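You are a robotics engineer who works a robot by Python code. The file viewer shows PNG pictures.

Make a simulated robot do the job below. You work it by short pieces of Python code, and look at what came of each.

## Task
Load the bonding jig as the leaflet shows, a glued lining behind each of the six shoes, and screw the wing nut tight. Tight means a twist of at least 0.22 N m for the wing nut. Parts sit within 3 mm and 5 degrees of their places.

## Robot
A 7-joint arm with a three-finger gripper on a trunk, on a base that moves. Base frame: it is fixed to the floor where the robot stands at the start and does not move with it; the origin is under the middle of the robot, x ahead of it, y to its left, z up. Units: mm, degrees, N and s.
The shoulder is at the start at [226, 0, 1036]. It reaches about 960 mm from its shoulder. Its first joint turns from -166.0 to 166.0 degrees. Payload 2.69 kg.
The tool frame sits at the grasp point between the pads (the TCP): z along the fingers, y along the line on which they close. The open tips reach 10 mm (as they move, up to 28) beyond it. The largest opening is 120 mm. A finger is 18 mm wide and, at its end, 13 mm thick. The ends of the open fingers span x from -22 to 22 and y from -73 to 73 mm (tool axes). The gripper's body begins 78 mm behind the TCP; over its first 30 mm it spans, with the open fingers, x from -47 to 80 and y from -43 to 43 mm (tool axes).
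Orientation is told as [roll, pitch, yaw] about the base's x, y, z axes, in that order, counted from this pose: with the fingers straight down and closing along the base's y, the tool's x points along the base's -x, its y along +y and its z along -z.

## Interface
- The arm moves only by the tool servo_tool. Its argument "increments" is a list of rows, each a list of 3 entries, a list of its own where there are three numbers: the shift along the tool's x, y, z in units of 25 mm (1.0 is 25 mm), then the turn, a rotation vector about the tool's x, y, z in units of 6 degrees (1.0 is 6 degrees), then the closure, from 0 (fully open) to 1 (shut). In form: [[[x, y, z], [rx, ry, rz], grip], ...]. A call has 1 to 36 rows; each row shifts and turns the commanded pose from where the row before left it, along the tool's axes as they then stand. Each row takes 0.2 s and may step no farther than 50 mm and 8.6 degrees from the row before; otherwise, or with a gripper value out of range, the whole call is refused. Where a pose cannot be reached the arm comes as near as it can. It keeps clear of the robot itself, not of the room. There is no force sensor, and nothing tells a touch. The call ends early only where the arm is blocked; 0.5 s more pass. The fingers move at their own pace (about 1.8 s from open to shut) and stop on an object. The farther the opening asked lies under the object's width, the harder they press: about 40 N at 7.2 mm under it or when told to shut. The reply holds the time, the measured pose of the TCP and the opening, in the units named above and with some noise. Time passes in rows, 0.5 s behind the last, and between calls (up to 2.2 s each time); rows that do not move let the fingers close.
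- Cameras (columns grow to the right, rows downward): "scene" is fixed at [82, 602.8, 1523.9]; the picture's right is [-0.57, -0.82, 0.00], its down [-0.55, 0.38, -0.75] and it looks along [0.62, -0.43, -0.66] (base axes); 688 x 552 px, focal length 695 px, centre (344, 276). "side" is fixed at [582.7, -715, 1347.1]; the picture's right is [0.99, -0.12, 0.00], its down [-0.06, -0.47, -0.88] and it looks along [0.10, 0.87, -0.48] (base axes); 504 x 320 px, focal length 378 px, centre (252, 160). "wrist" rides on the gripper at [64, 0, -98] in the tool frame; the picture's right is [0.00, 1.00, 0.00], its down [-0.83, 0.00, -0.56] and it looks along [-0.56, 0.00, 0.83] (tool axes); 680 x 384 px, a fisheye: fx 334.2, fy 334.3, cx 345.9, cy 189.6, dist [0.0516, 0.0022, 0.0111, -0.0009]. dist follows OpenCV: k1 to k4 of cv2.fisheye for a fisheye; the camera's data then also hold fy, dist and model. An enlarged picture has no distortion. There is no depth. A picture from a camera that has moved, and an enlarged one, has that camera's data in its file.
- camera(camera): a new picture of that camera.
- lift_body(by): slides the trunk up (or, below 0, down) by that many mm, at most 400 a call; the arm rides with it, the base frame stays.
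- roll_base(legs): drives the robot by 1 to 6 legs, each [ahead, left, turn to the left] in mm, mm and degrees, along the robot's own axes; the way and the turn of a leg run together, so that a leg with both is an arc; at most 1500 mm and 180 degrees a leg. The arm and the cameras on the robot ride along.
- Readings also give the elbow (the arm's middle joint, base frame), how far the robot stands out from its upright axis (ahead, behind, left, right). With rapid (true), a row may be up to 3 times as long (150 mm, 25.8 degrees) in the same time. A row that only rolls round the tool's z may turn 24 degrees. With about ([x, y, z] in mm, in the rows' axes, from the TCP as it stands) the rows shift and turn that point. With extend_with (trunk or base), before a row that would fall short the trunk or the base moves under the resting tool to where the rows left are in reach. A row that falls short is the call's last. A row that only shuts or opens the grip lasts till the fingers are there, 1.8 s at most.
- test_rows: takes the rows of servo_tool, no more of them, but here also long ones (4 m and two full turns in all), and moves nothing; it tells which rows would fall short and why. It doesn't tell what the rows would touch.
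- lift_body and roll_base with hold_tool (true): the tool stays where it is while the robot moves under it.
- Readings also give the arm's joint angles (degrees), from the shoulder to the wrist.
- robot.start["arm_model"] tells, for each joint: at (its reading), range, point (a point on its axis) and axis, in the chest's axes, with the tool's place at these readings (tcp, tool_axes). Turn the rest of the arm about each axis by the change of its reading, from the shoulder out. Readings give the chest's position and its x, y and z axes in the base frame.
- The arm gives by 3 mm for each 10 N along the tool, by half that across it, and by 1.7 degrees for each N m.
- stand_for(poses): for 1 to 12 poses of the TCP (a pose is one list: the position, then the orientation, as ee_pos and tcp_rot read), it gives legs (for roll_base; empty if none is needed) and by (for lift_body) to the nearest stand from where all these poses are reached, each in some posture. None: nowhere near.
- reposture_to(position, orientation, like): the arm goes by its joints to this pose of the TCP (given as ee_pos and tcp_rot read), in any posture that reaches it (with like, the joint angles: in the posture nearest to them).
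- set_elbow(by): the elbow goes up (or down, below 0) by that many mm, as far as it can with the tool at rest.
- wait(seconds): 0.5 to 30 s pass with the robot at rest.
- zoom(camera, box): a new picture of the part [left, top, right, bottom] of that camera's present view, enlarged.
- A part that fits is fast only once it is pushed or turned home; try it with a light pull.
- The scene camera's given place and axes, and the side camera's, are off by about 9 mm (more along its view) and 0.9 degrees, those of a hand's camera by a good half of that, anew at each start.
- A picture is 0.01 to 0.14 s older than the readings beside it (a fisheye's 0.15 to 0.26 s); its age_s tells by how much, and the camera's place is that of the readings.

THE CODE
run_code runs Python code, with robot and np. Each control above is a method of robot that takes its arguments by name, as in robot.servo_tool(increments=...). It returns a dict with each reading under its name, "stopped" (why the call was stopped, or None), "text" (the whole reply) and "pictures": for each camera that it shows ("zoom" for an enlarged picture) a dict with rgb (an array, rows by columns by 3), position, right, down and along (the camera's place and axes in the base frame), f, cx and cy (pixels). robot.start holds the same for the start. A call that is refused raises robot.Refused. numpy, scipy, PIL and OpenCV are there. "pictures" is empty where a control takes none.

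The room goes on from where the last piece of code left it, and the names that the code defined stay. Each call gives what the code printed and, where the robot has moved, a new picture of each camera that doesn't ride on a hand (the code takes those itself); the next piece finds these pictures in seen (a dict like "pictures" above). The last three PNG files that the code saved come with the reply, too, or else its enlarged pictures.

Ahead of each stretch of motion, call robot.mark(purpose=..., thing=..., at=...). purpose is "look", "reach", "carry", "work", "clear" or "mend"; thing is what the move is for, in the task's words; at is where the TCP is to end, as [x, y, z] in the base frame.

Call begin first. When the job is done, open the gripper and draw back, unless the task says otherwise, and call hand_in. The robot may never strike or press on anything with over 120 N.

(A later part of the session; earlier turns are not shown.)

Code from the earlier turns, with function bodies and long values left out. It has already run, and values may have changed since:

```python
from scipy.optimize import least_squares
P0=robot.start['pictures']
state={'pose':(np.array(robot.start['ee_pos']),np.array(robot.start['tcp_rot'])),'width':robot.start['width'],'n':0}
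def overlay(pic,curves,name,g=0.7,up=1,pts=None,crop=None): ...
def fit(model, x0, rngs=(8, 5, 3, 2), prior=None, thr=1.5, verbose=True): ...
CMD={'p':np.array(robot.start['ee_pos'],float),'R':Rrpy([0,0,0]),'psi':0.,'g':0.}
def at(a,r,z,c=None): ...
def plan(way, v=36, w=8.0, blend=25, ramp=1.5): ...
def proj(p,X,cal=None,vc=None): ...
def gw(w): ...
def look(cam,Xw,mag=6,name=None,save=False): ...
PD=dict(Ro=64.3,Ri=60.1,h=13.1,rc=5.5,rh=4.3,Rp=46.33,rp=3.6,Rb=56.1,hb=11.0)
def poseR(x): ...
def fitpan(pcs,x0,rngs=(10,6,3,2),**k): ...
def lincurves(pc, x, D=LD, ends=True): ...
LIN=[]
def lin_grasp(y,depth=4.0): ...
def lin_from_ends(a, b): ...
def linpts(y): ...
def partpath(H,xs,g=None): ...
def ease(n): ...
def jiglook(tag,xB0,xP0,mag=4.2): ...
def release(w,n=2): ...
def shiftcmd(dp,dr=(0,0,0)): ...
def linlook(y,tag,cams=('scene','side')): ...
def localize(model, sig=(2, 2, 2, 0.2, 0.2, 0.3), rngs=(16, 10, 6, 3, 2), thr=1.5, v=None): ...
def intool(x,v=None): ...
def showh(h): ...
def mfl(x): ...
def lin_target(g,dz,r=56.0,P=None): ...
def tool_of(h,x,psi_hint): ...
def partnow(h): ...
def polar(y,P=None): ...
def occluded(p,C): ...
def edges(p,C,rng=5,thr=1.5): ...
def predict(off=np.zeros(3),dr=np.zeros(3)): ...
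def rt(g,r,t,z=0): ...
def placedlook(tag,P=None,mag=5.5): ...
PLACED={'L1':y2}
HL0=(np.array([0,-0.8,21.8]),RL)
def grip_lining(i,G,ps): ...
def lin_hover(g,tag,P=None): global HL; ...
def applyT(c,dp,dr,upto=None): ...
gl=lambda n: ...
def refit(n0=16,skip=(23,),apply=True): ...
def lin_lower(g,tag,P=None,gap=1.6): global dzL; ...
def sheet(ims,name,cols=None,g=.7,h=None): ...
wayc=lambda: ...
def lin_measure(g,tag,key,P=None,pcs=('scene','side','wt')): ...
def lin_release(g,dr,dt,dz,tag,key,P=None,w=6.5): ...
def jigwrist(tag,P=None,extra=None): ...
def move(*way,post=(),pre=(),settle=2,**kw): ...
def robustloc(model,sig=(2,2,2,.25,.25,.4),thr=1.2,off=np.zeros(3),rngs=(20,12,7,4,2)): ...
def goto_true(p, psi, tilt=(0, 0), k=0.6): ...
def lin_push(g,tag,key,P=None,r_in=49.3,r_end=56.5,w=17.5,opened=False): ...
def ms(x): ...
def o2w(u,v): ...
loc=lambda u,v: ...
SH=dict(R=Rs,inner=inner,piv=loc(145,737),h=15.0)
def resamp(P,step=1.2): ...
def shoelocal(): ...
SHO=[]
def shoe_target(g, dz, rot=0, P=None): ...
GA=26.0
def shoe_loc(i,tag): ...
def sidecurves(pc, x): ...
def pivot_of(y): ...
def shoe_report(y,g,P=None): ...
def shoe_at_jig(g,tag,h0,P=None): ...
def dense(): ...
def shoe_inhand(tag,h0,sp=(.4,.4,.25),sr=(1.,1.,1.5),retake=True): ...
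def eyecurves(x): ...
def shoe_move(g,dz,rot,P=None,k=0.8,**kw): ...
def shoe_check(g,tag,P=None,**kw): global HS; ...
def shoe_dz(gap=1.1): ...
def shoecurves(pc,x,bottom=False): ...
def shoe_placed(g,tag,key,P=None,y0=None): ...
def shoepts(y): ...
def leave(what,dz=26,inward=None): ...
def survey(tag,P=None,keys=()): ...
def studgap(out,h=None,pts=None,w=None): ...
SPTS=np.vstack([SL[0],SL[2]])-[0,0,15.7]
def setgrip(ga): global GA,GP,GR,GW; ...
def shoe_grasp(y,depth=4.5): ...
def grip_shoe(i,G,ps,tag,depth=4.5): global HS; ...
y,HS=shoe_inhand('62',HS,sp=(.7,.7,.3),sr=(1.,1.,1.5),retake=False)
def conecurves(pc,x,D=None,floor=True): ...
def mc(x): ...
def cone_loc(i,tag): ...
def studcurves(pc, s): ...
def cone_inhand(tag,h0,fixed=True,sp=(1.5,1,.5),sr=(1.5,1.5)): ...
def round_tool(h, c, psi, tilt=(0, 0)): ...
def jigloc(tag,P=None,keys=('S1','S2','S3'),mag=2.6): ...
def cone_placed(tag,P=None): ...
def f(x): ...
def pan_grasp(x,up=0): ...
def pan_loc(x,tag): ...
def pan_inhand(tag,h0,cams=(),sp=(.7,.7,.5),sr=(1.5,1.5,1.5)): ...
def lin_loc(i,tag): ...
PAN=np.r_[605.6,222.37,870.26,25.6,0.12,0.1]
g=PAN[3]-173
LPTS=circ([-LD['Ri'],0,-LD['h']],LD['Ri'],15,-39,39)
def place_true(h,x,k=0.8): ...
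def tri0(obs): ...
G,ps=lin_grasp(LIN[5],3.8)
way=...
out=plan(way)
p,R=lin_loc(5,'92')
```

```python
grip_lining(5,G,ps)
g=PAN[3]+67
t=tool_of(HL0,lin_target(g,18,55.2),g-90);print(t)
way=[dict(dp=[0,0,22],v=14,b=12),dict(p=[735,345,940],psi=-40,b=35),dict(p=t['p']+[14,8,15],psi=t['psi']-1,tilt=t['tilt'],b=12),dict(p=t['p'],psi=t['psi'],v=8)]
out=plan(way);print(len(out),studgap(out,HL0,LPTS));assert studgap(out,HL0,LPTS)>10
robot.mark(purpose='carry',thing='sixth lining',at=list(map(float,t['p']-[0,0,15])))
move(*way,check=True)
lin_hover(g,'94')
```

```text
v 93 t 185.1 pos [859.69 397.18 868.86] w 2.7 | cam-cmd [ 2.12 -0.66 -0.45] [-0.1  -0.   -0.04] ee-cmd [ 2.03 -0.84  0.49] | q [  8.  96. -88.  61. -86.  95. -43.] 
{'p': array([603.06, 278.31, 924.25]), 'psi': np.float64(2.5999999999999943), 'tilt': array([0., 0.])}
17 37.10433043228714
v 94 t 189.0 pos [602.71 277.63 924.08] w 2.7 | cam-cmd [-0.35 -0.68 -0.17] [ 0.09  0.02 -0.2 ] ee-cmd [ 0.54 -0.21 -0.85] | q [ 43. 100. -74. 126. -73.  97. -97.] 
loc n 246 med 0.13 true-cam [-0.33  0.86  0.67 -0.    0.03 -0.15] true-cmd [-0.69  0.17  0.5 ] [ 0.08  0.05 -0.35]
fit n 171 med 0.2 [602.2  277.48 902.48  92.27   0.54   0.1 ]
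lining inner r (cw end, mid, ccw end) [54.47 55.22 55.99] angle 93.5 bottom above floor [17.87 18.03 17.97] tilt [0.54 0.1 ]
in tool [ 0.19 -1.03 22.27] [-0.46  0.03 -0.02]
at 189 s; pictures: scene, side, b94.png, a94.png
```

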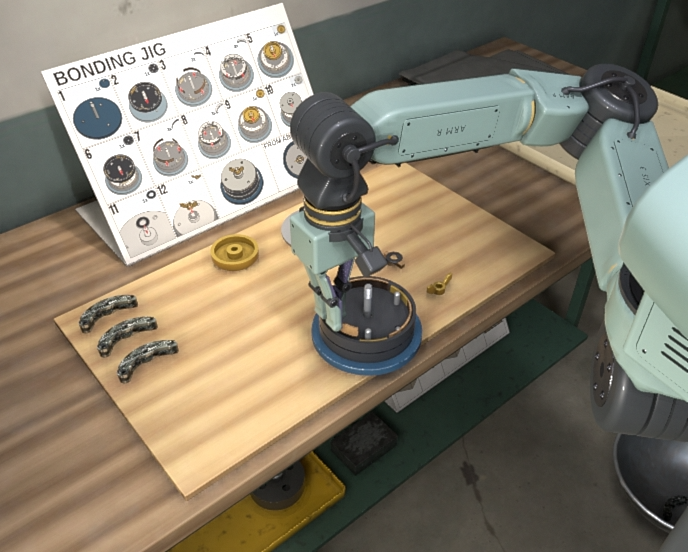

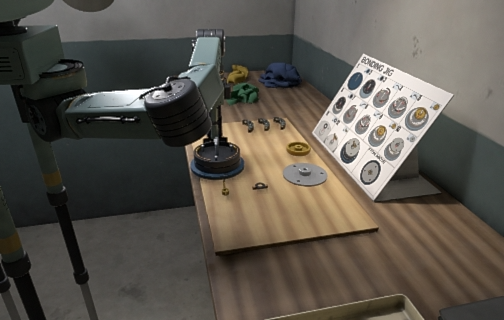

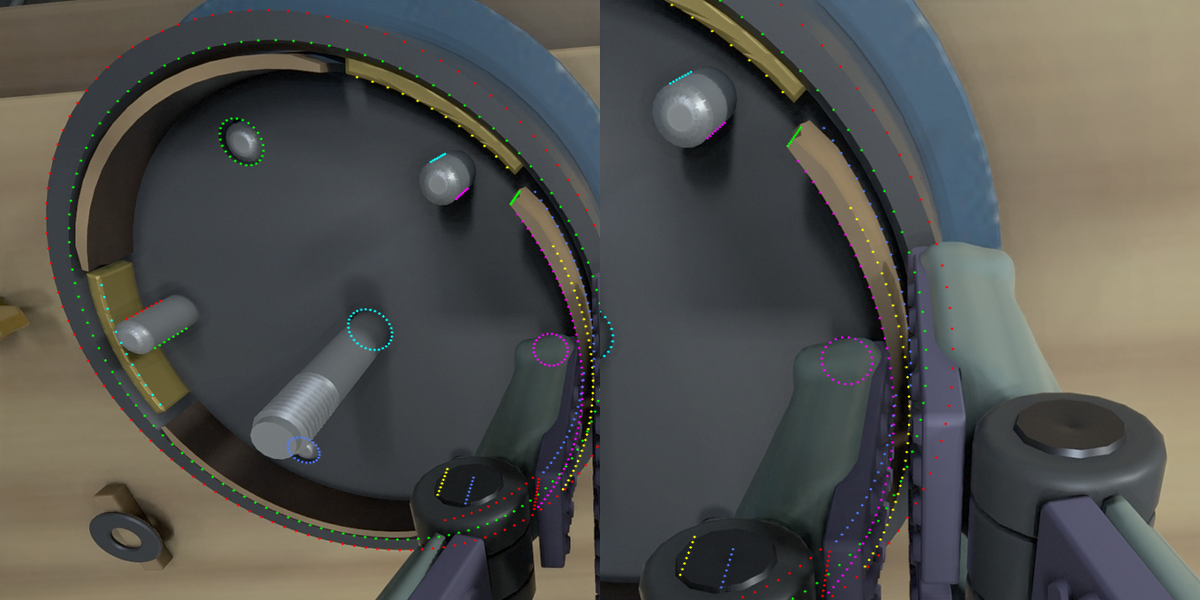

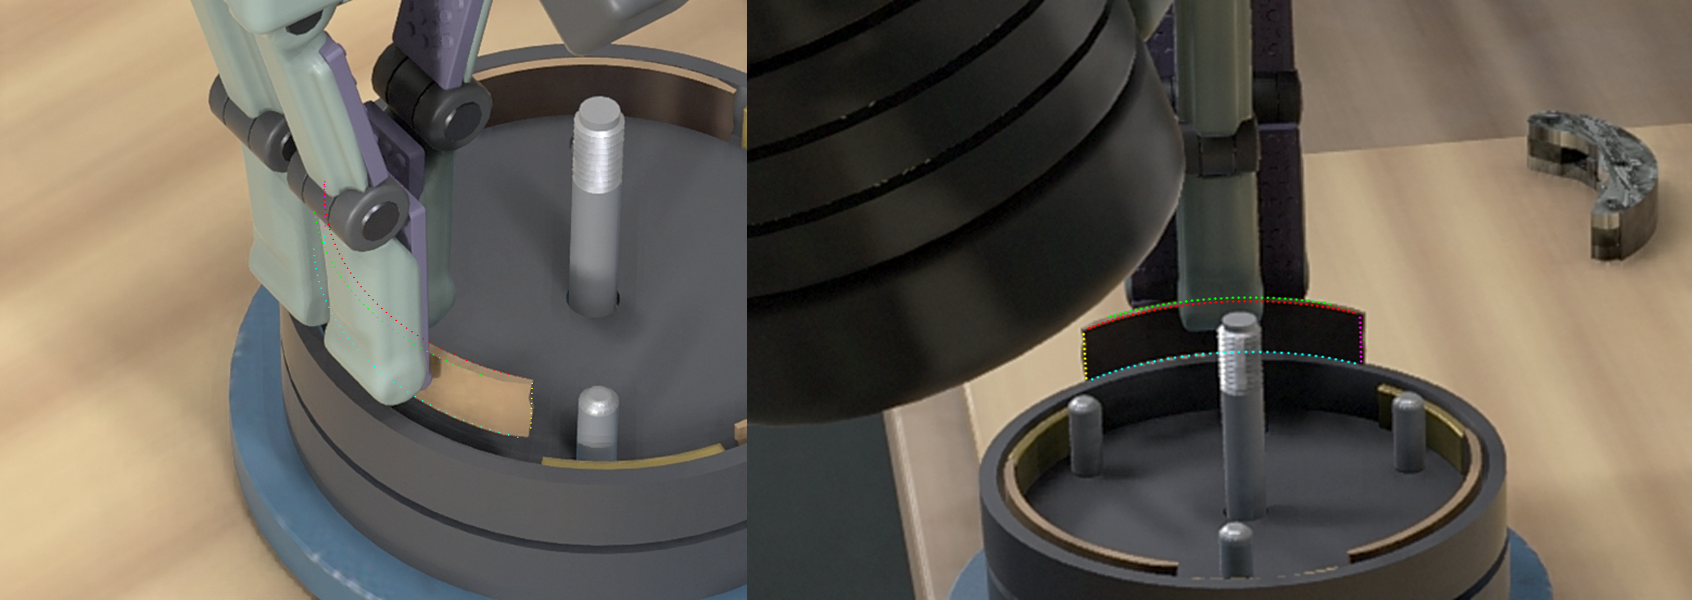

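```python
look('wrist',[705,80,843],6,'w94_wash');look('wrist',[603,88,840],6,'w94_nut')
y,y2=lin_lower(g,'95',gap=1.2)
```

```text
v 95 t 190.5 pos [604.62 279.17 910.86] w 2.7 | cam-cmd [ 0.89 -0.42  0.5 ] [-0.18 -0.08  0.07] ee-cmd [ 0.97 -1.68  1.34] | q [ 43.  99. -76. 126. -74.  96. -98.] 
loc n 215 med 0.15 true-cam [-0.88  0.4   0.13  0.09  0.14 -0.16] true-cmd [ 0.01 -0.02  0.64] [-0.09  0.07 -0.09]
lining inner r (cw end, mid, ccw end) [56.26 55.96 55.35] angle 92.0 bottom above floor [4.3  4.29 4.34] tilt [-0.16  0.02]
tips above rim 1.4265265698015295
fit n 86 med 0.15 [603.79 278.35 888.76  92.87  -0.22  -0.03]
lining inner r (cw end, mid, ccw end) [56.47 56.01 55.23] angle 91.9 bottom above floor [4.36 4.31 4.34] tilt [-0.22 -0.03]
at 191 s; pictures: scene, side, a95.png
```

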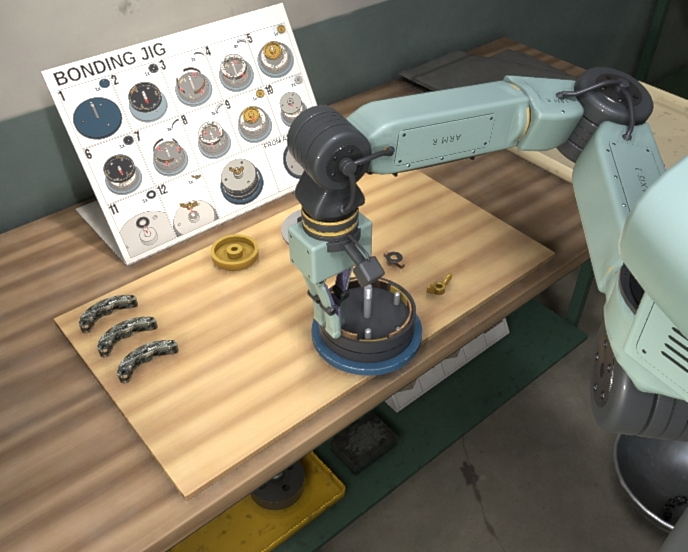

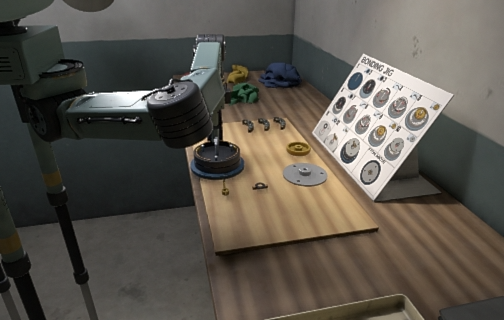

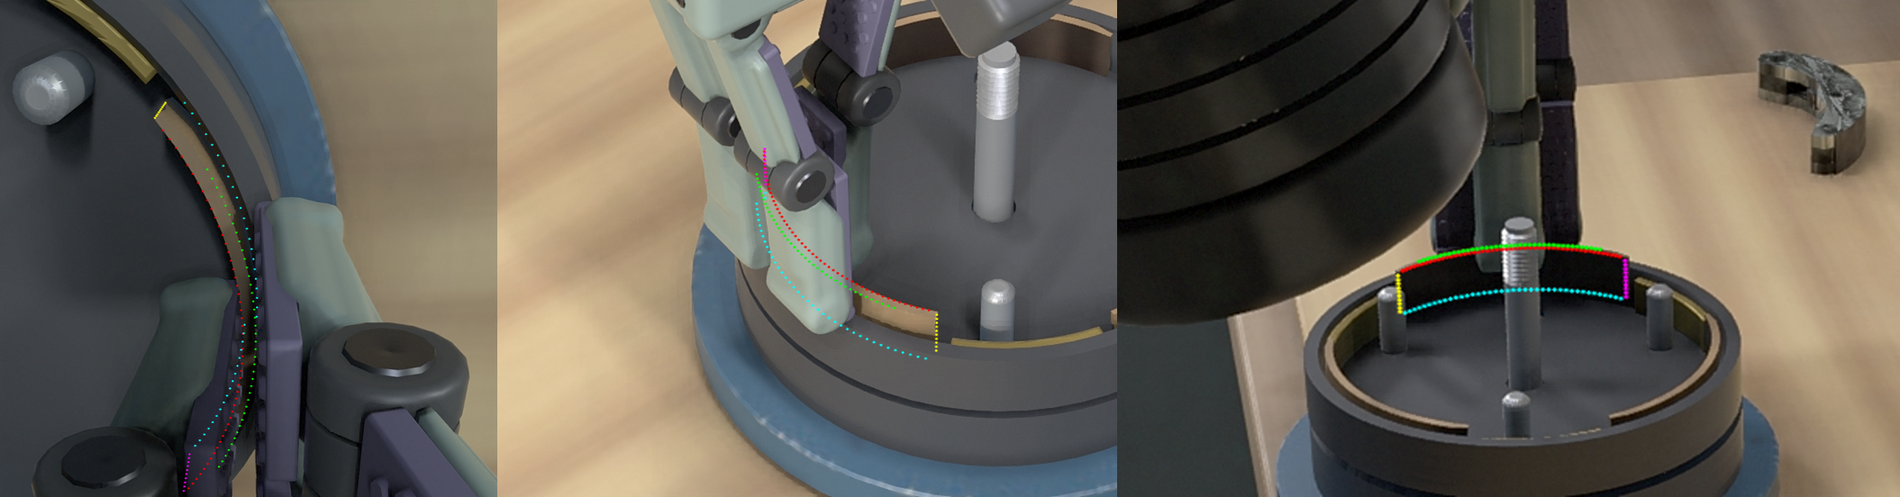

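```python
robot.mark(purpose='clear',thing='sixth lining',at=list(map(float,CMD['p'])))
move(pre=[gw(6),gw(17.5),gw(17.5)]);assert state['width']>16
p,R=jigwrist('96');placedlook('96');lin_measure(g,'96','L6')
```

```text
v 96 t 191.5 pos [605.5  279.16 908.32] w 17.5 | cam-cmd [ 1.77 -0.42 -2.04] [-0.07  0.05 -0.02] ee-cmd [ 1.47 -0.68 -0.26] | q [ 43.  99. -76. 126. -75.  96. -98.] 
loc n 262 med 0.14 true-cam [-1.58  0.85  1.8  -0.02  0.03 -0.07] true-cmd [ 0.19  0.42 -0.24] [-0.09  0.08 -0.09]
score 141
lining inner r (cw end, mid, ccw end) [55.69 55.27 54.85] angle 90.5 bottom above floor [0.11 0.11 0.11] tilt [0. 0.]
at 192 s; pictures: scene, side, a96.png
```

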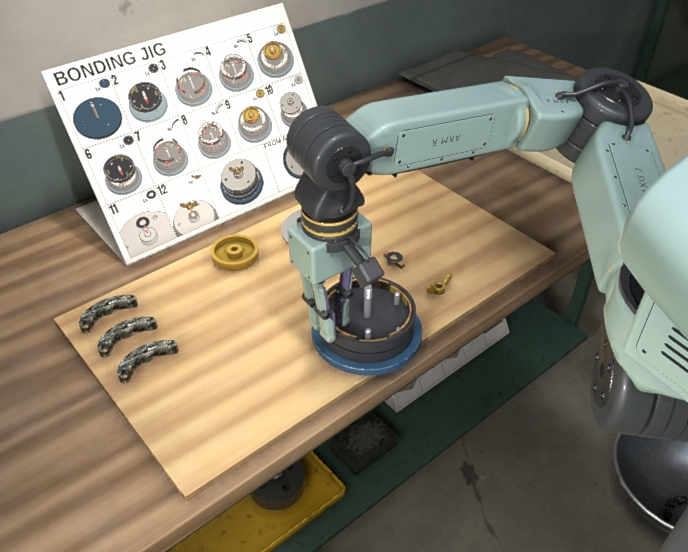

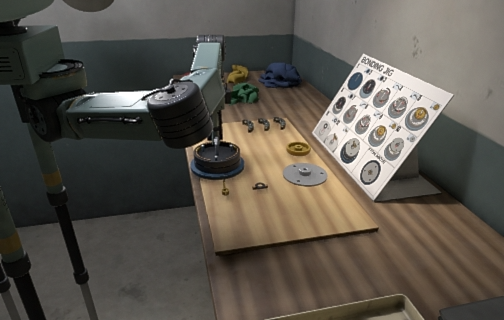

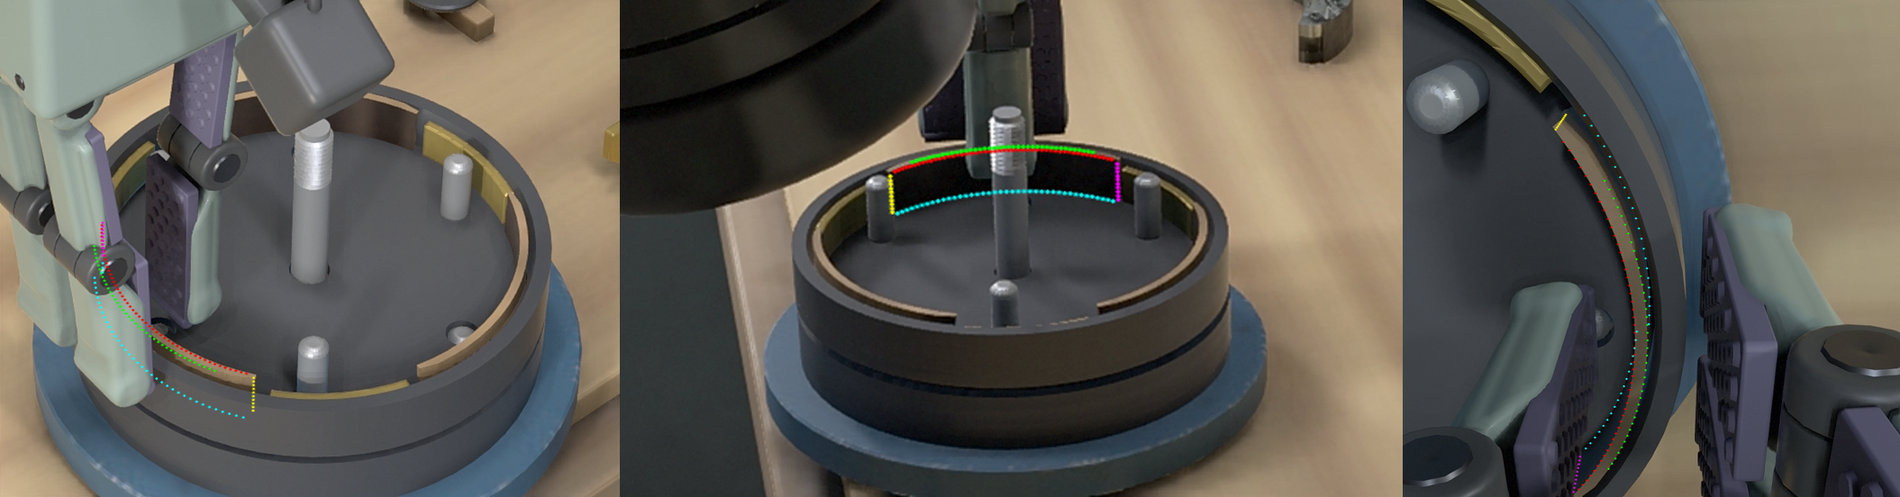

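```python
lin_push(g+1.5,'97','L6',opened=True)
```

```text
v 97 t 193.4 pos [601.45 286.34 904.69] w 17.5 | cam-cmd [ 0.63 -0.86  0.56] [0.01 0.15 0.01] ee-cmd [ 0.78 -0.2  -0.63] | q [ 42.  99. -77. 127. -75.  95. -98.] 
loc n 232 med 0.13 true-cam [-0.78  0.22 -0.81  0.02  0.03 -0.1 ] true-cmd [-0.15 -0.64 -0.25] [ 0.02  0.18 -0.09]
inner pad r 55.62730080138191
score 95
lining inner r (cw end, mid, ccw end) [56.2  56.1  55.64] angle 94.5 bottom above floor [0.11 0.11 0.11] tilt [0. 0.]
at 193 s; pictures: scene, side, a97.png
```

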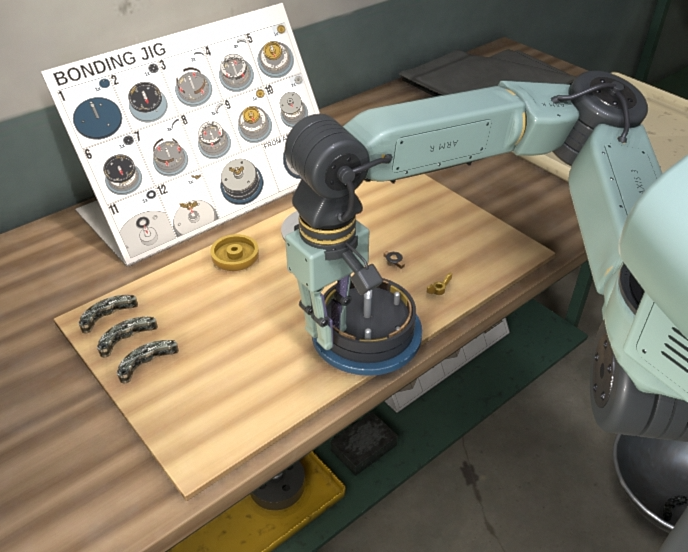

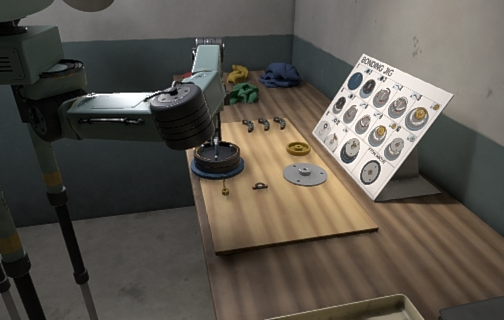

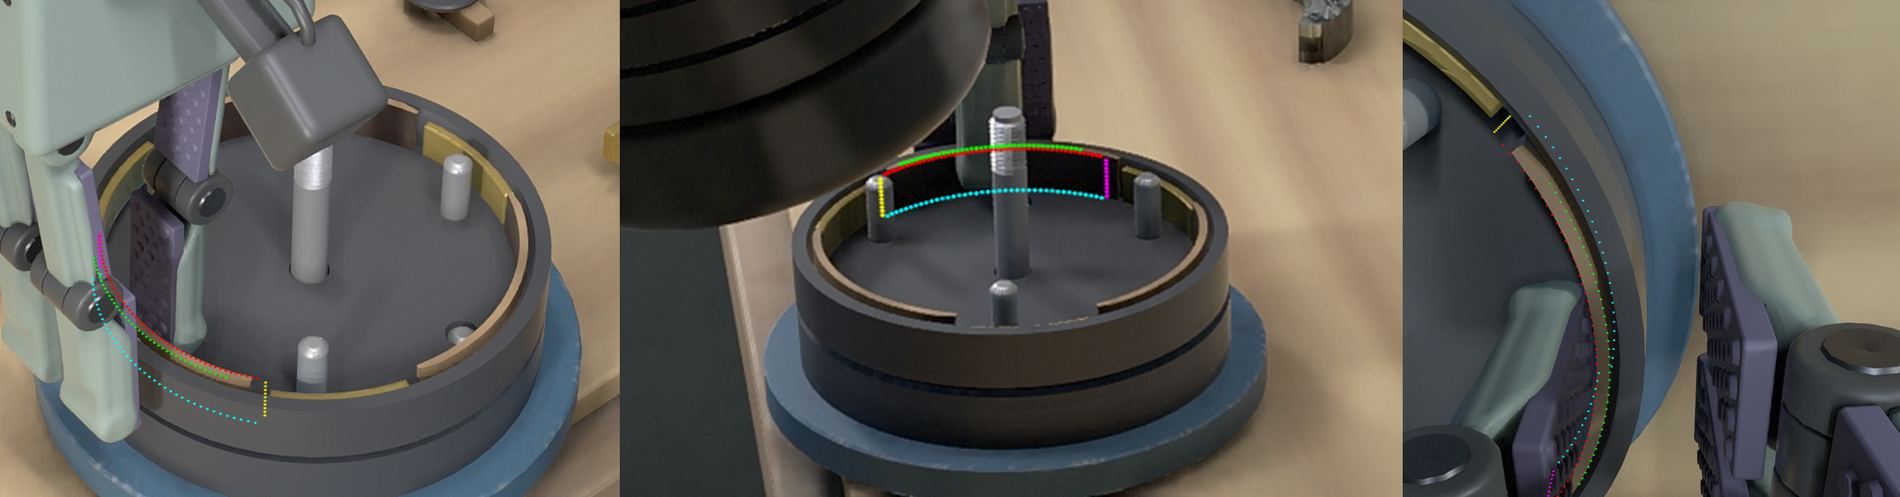

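```python
lin_measure(90.5,'97','L6')
look('wrist',at(92.6+42,57,PAN[2]+12,PAN[:2]),6,'we97')
look('side',at(92.6-42,57,PAN[2]+10,PAN[:2]),6,'de97')
def stopcurves(pc,P,a0=-10,a1=24,Rb=56.0):
    L=[]
    for k in range(3):
        for a in (a0,a1):
            aa=P[3]+120*k+a
            L.append(np.linspace(at(aa,Rb,P[2]+1,P[:2]),at(aa,Rb,P[2]+11,P[:2]),8))
            L.append(np.linspace(at(aa,Rb,P[2]+11.15,P[:2]),at(aa,58.7,P[2]+11.15,P[:2]),4))
    return [(pc,C) for C in L]
pcs=['scene82','side82','wp84','wt84','wp89','wp94','side96','scene96']
z=fit(lambda z:sum([stopcurves(pc,PAN,*z) for pc in pcs],[]),[-10,24],rngs=(8,5,3),thr=2)
print('gap centre',(z[1]+z[0]+120)/2-120,'half',(z[0]+120-z[1])/2)
sheet([overlay(pc,[C for q,C in stopcurves(pc,PAN,*z)+lincurves(pc,PLACED['L6'])],None) for pc in ('we97','de97')],'c97.png',h=700)
```

```text
score 92
lining inner r (cw end, mid, ccw end) [56.1  56.14 55.8 ] angle 90.8 bottom above floor [0.11 0.11 0.11] tilt [0. 0.]
fit n 225 med 0.34 [-11.05  25.04]
gap centre -53.00683195819856 half 41.95473743787304
at 193 s; pictures: a97.png, c97.png
```

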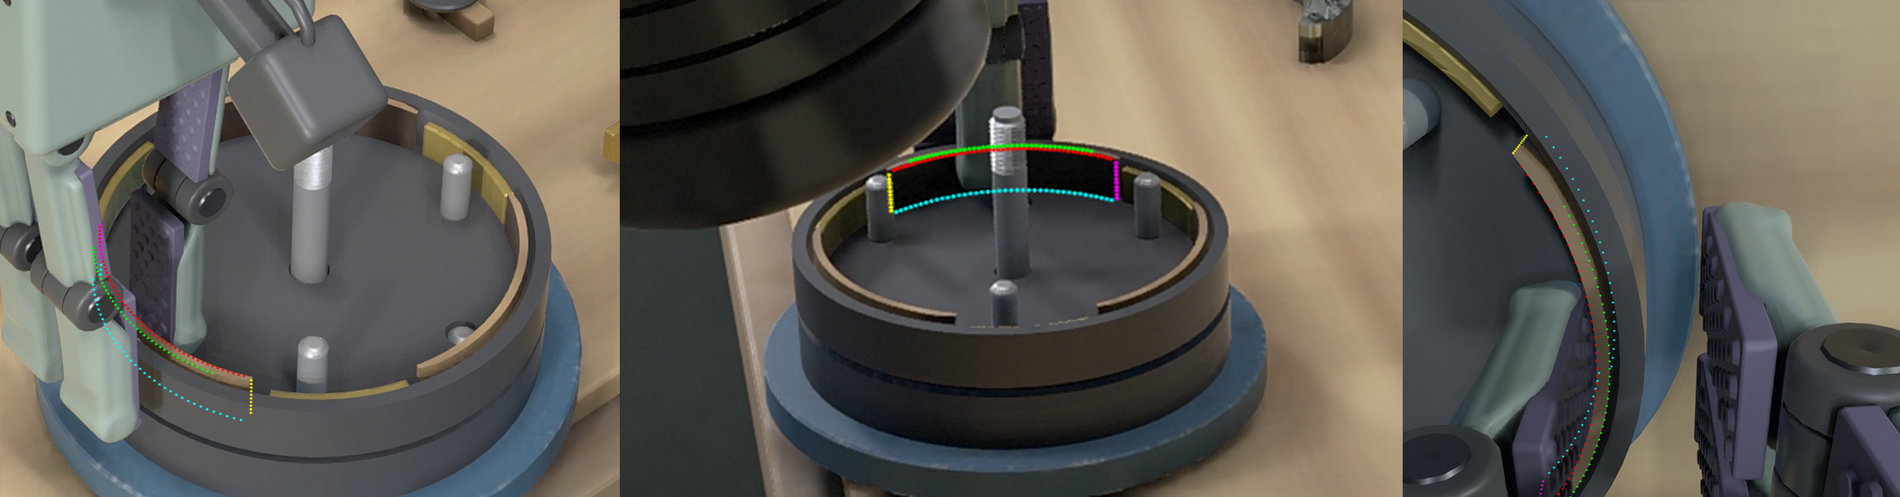

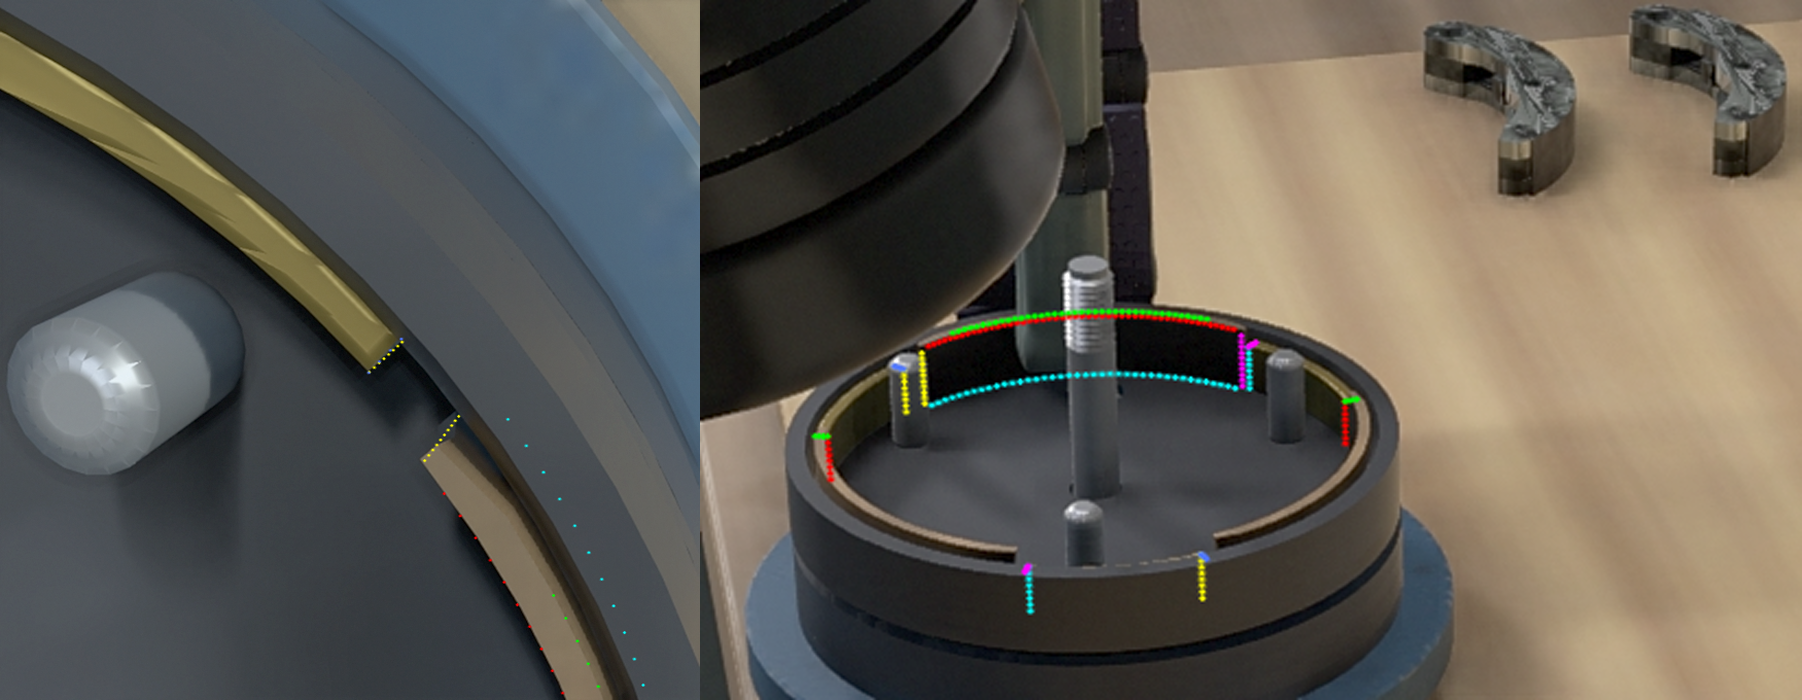

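```python
move(dict(dp=rt(g+2,0,1.9,0),psi=CMD['psi']+1.7,v=1),settle=1,w=1)
setgrip(26)
G,ps=shoe_grasp(SHO[3]);print(G,ps)
way=[dict(dp=rt(g,-2.5,0,1),v=3,b=1),dict(dp=[0,0,28],v=13,b=8),dict(p=[660,395,935],psi=-30,g=gw(27),b=30),dict(p=G+[-6,-10,45],psi=ps,tilt=(0,0),b=22),dict(p=G+[0,0,9],v=16)]
out=plan(way);print(len(out),studgap(out));assert studgap(out)>5
robot.mark(purpose='reach',thing='fourth shoe',at=list(map(float,G)))
move(*way,check=True)
p,R=shoe_loc(3,'99');print(p-G)
placedlook('99');x=fitpan(['scene99','side99'],PAN,rngs=(3,2))
for k,g_ in (('L4',-27.4),('L5',-147.4),('L6',92.0)): lin_measure(g_,'99',k,pcs=('scene','side'))
```

```text
v 98 t 194.6 pos [599.51 286.8  903.06] w 18.2 | cam-cmd [ 0.58 -0.25 -1.07] [-0.2  -0.02 -0.16] ee-cmd [ 0.47 -0.35  0.37] | q [ 42.  99. -77. 127. -75.  95. -99.] 
[727.07 508.99 871.59] -62.016622777744274
15 34.88489817548998
v 99 t 198.1 pos [729.51 508.16 879.75] w 26.9 | cam-cmd [ 2.44 -0.83 -0.84] [ 0.11 -0.11 -0.02] ee-cmd [ 1.13 -0.49 -0.89] | q [  2. 103. -94.  79. -76.  89. -42.] 
loc n 201 med 0.16 true-cam [-1.56  1.43  0.59  0.01  0.01 -0.07] true-cmd [ 0.88  0.6  -0.25] [ 0.12 -0.1  -0.09]
[0.88 0.6  8.75]
fit n 456 med 0.37 [605.28 222.69 870.29  25.64   0.11   0.19]
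score 140
lining inner r (cw end, mid, ccw end) [55.28 55.43 55.51] angle -28.3 bottom above floor [0.11 0.11 0.11] tilt [0. 0.]
score 127
lining inner r (cw end, mid, ccw end) [55.6  55.48 55.26] angle -147.1 bottom above floor [0.11 0.11 0.11] tilt [0. 0.]
score 107
lining inner r (cw end, mid, ccw end) [55.59 55.93 55.98] angle 89.6 bottom above floor [0.11 0.11 0.11] tilt [0. 0.]
at 198 s; pictures: scene, side, b99.png, a99.png
```

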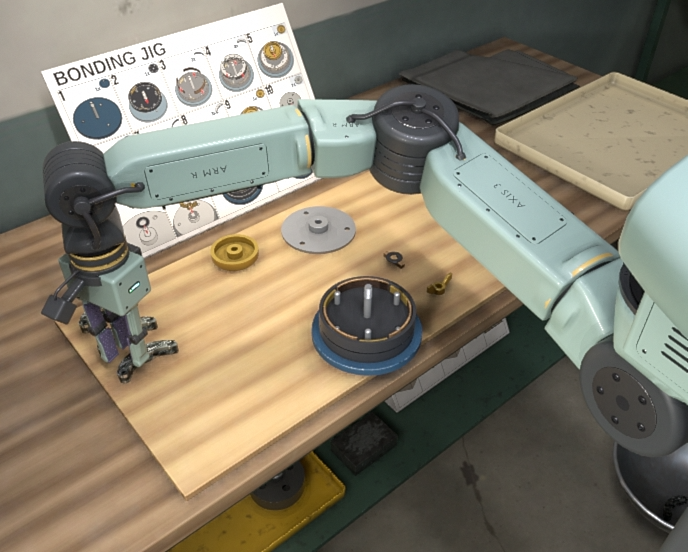

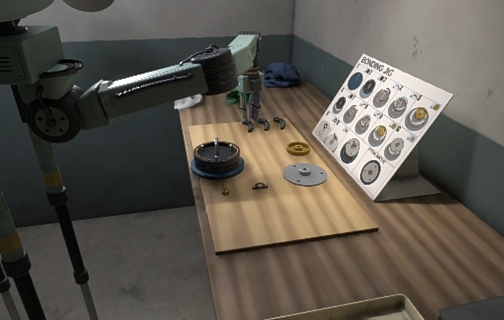

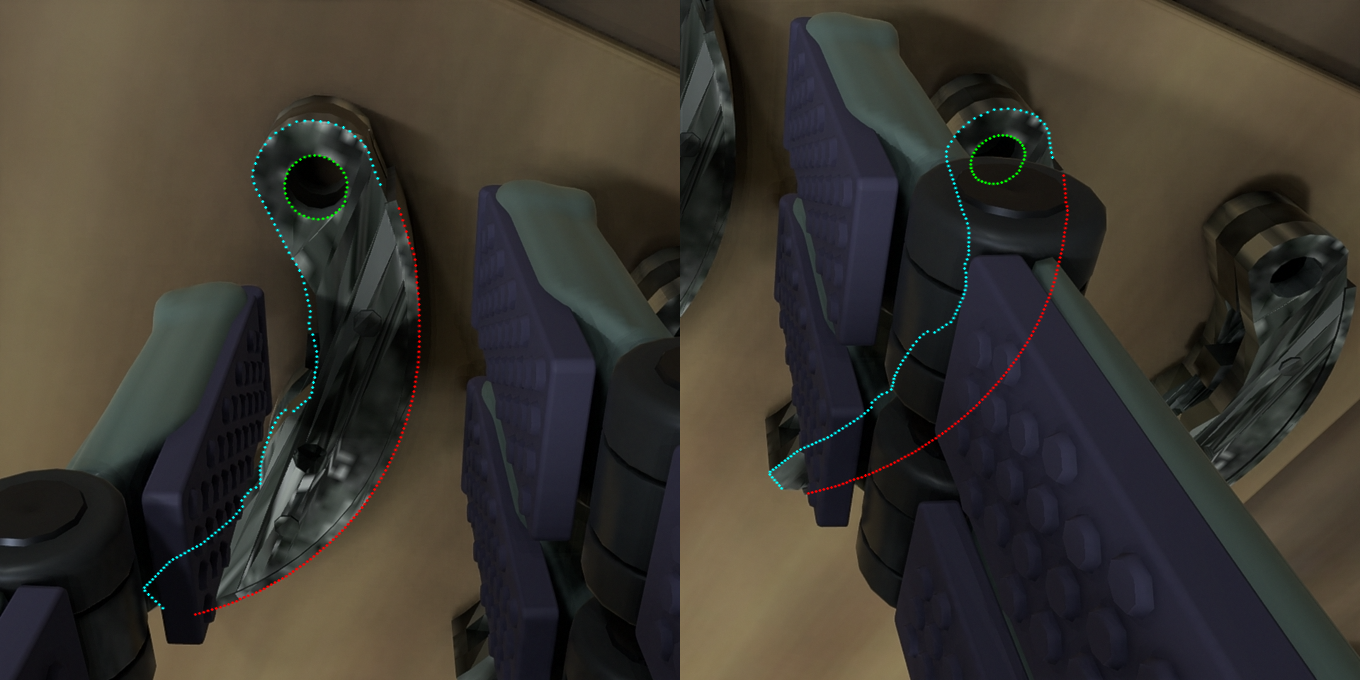

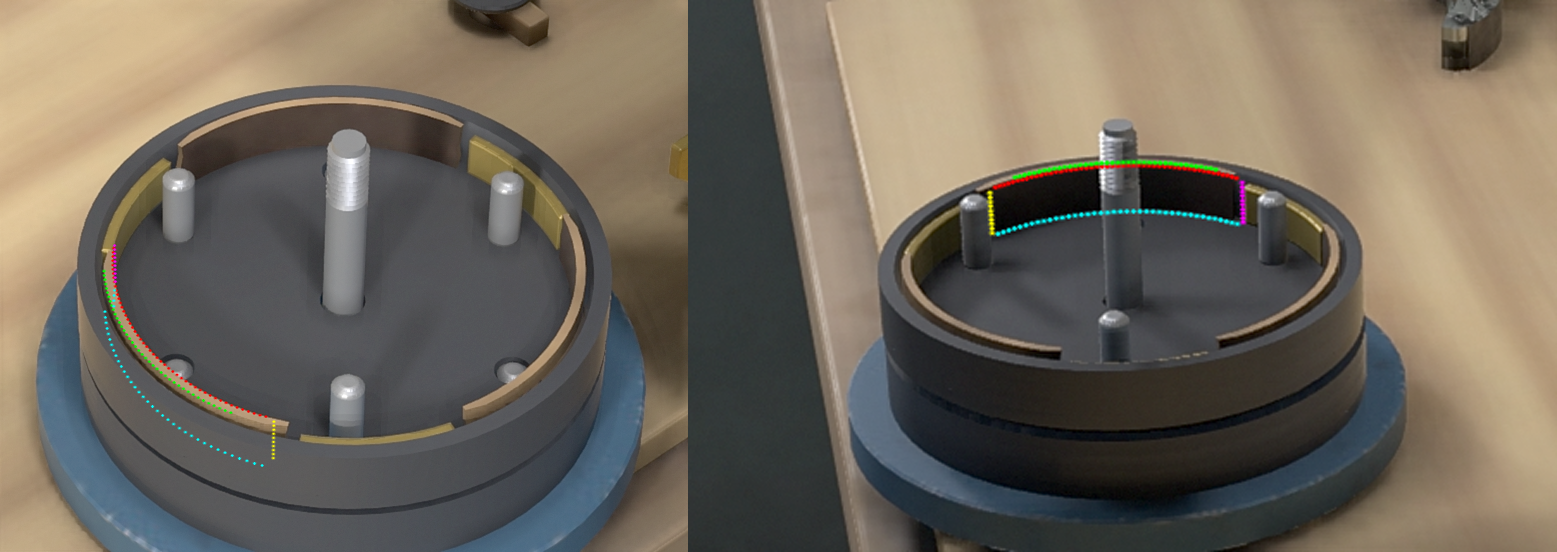

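```python
PAN=np.r_[605.32,222.67,870.28,25.62,0.11,0.13]
grip_shoe(3,G,ps,'100')
g=PAN[3]+67;ROT=2.5
t=tool_of(HS,shoe_target(g,21.7,ROT),g+GA-90);print(t)
way=[dict(dp=[0,0,22],v=14,b=12),dict(p=[640,385,945],psi=-15,b=40),dict(p=t['p']+[4,22,12],psi=t['psi']-3,tilt=t['tilt'],b=14),dict(p=t['p'],psi=t['psi'],v=8)]
print(studgap(plan(way),HS,SPTS,16.3));assert studgap(plan(way),HS,SPTS,16.3)>5
robot.mark(purpose='carry',thing='fourth shoe',at=list(map(float,t['p']-[0,0,19])))
move(*way,check=True)
y=shoe_check(g,'102',sp=(.7,.7,.3),sr=(1.5,1.5,1.5))
```

```text
v 100 t 199.2 pos [727.88 506.83 871.46] w 26.9 | cam-cmd [ 1.52 -1.68 -0.33] [ 0.22 -0.26 -0.02] ee-cmd [ 1.13 -1.11 -1.29] | q [  2. 102. -94.  80. -77.  88. -41.] 
loc n 182 med 0.14 true-cam [-0.67  1.4  -0.09  0.02  0.01 -0.14] true-cmd [ 0.85 -0.28 -0.42] [ 0.25 -0.25 -0.16]
tool-G [ 0.14 -0.76 -0.21] depth 4.714136360300586
v 101 t 200.4 pos [727.87 506.76 871.54] w 16.8 | cam-cmd [ 1.5  -1.75 -0.25] [ 0.23 -0.23  0.01] ee-cmd [ 1.13 -1.11 -1.29] | q [  2. 102. -94.  80. -77.  88. -41.] 
{'p': array([583.76, 262.58, 930.66]), 'psi': np.float64(26.028664776215038), 'tilt': array([0.17, 0.15])}
18.968700572938754
v 102 t 204.6 pos [583.87 261.77 929.4 ] w 16.8 | cam-cmd [ 0.12 -0.81 -1.25] [ 0.08 -0.03  0.06] ee-cmd [-2.06 -0.98 -0.46] | q [  47.  101.  -72.  130.  -70.   96. -121.] 
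loc n 248 med 0.16 true-cam [-1.71  0.6   1.37 -0.02  0.06 -0.34] true-cmd [-1.6  -0.21  0.11] [ 0.06  0.03 -0.29]
score 312 pivot in tool [20.79 -5.46 23.38] grip pt [ 0.08  0.34 25.48] turn in hand [-0.25 -0.21 -1.2 ]
eye-pin bottom [-1.27 -0.26] top [-1.28 -0.37] swing in 1.58 bottom above floor (eye,mid,end) [21.4  21.61 21.52] outer r [55.19 53.43 52.09 35.14] tilt [ 0.38 -0.05]
tips above floor 33.05813595993959
at 205 s; pictures: scene, side, b100.png, b102.png, a102.png
```

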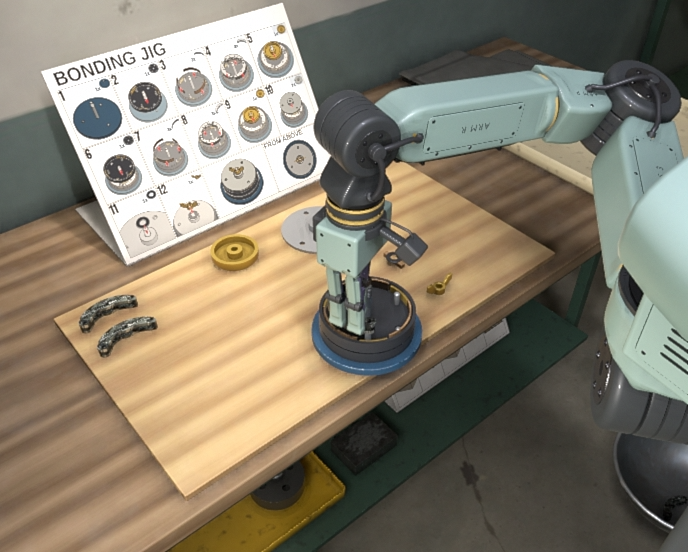

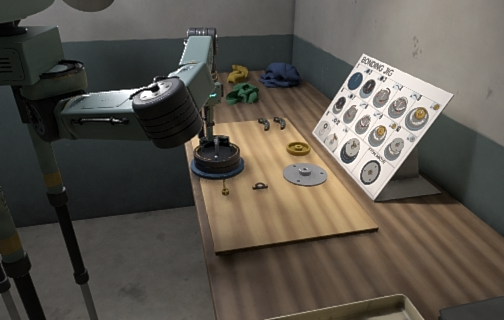

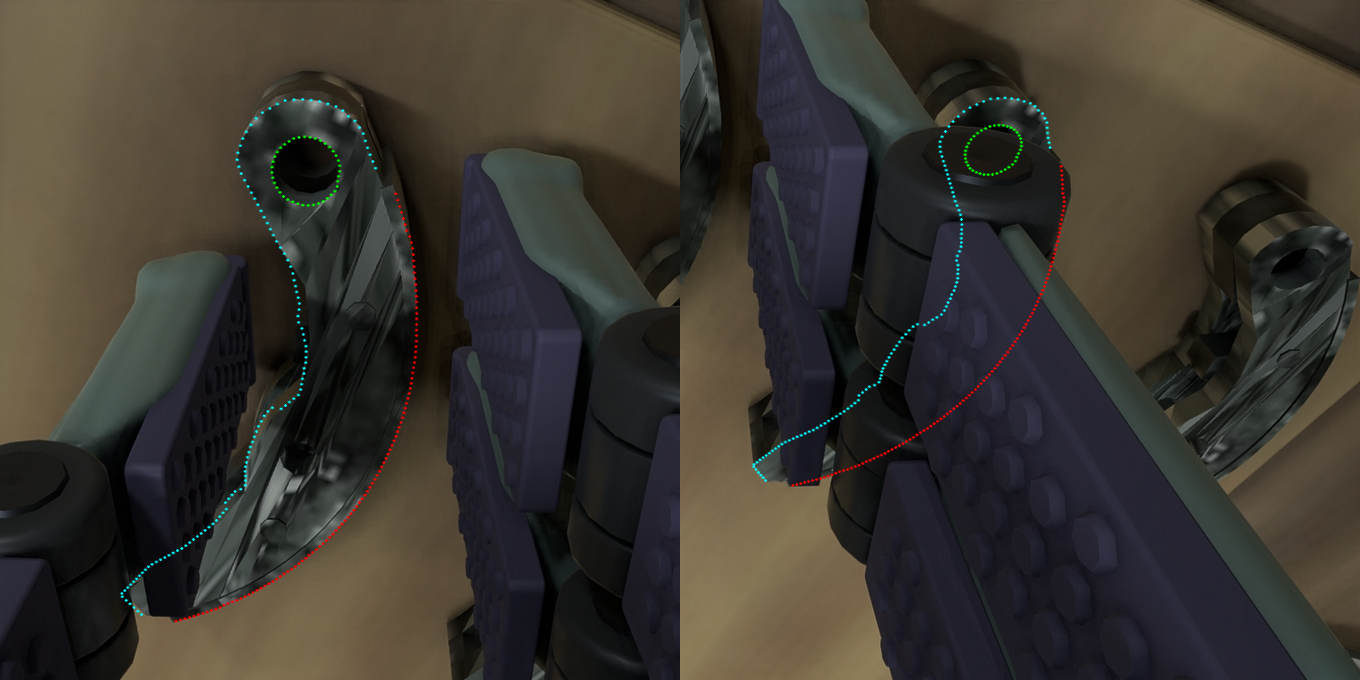

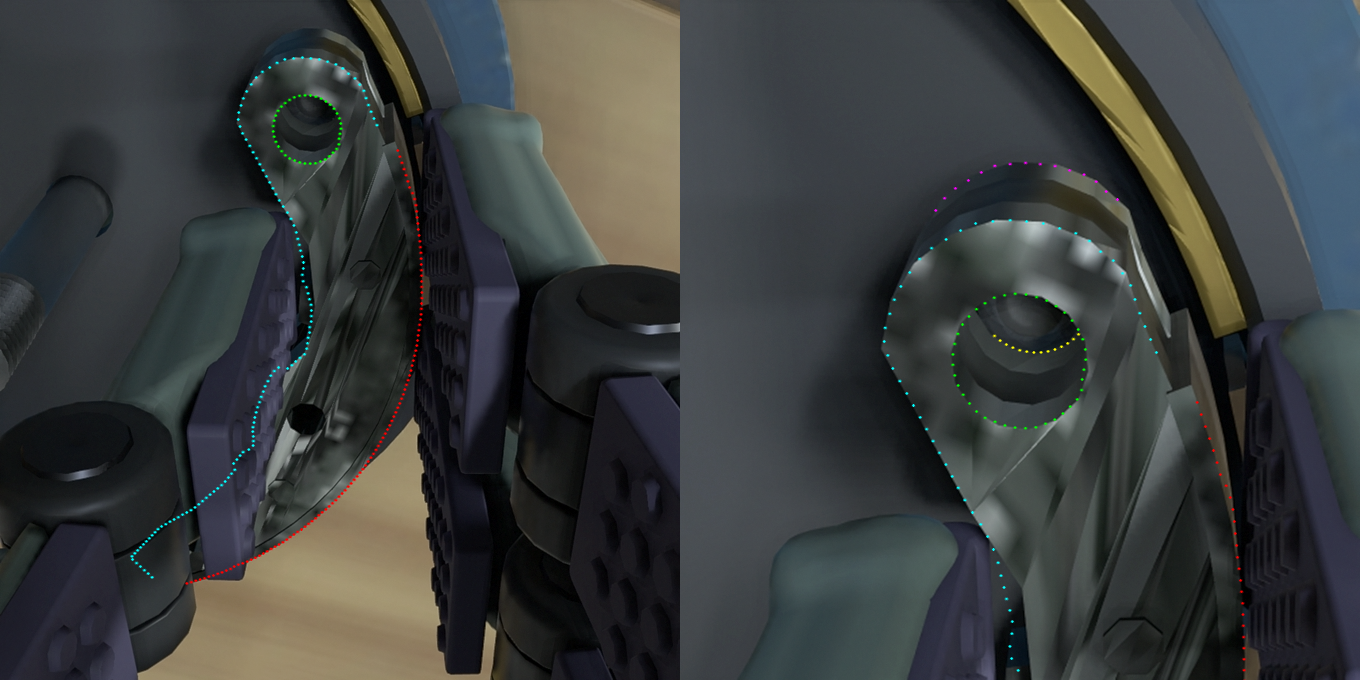

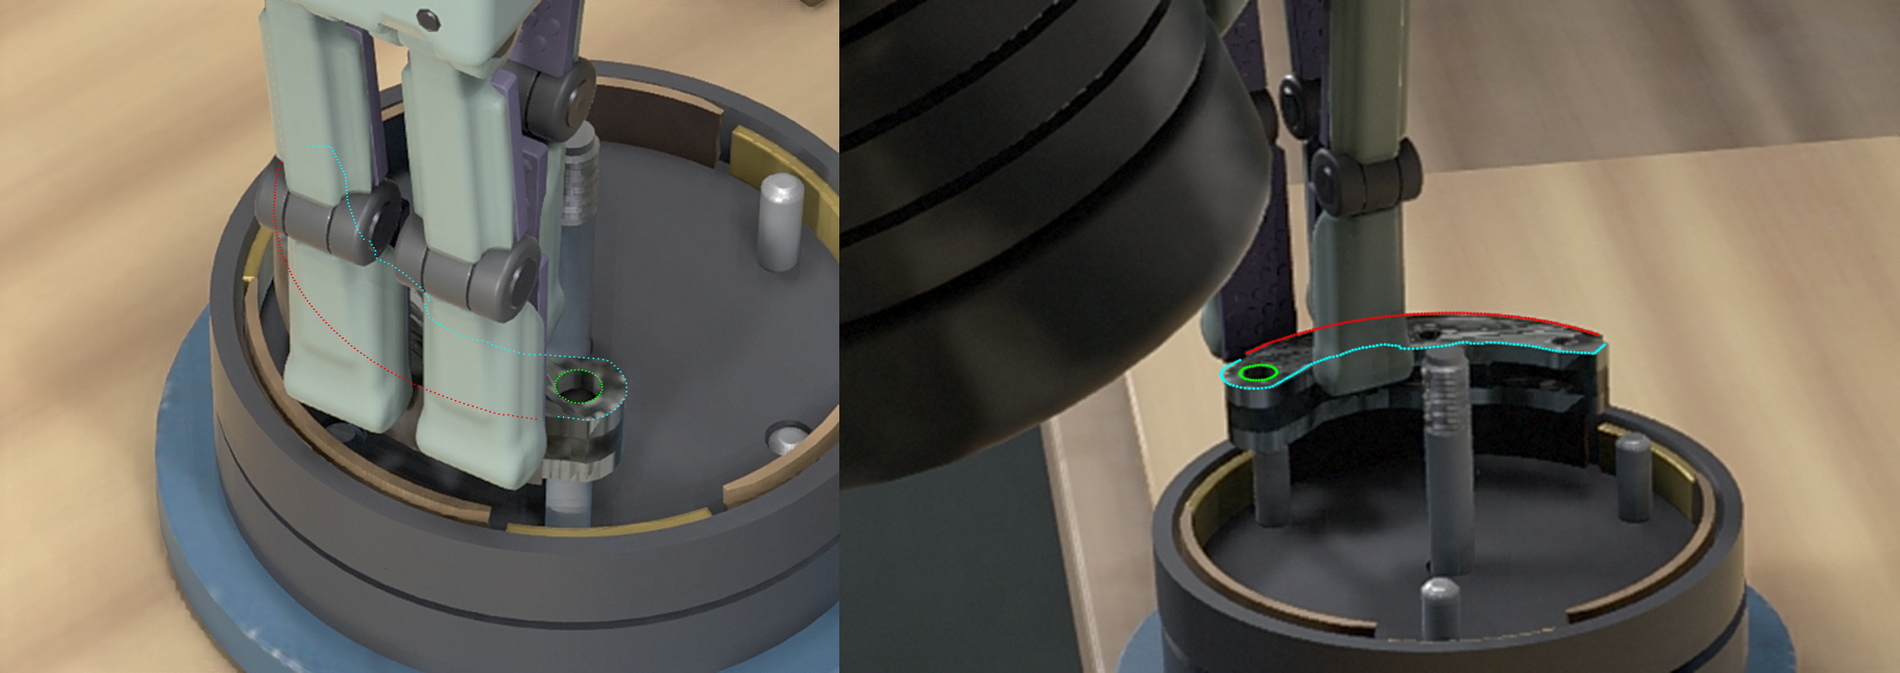

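```python
def eye_on(y,g,tag,k=0.85,to=15.2):
    e=(pivot_of(y)-poseR(y)[:,2]*SH['h'])-at(g+53,PD['Rp'],PAN[2],PAN[:2])
    move(dict(dp=[-k*e[0],-k*e[1],-0.8],v=1.5,b=.2),dict(dp=[0,0,to-e[2]+0.8],v=2.5))
    return shoe_check(g,tag)
y=eye_on(y,g,'103')
```

```text
v 103 t 206.1 pos [584.74 263.1  923.46] w 16.8 | cam-cmd [-0.09  0.29 -0.99] [0.16 0.05 0.04] ee-cmd [-0.73 -0.   -0.86] | q [  47.  100.  -73.  130.  -71.   96. -121.] 
loc n 255 med 0.15 true-cam [-1.36 -0.64  0.34 -0.08  0.03 -0.3 ] true-cmd [-1.45 -0.35 -0.66] [ 0.08  0.08 -0.26]
score 312 pivot in tool [20.82 -5.44 23.33] grip pt [ 0.1   0.35 25.4 ] turn in hand [-0.02 -0.08  0.03]
eye-pin bottom [-0.09 -0.14] top [-0.11 -0.27] swing in 1.59 bottom above floor (eye,mid,end) [14.49 14.75 14.64] outer r [54.49 53.46 52.85 35.14] tilt [ 0.45 -0.07]
tips above floor 26.088237022135672
at 206 s; pictures: scene, side, b103.png, a103.png
```

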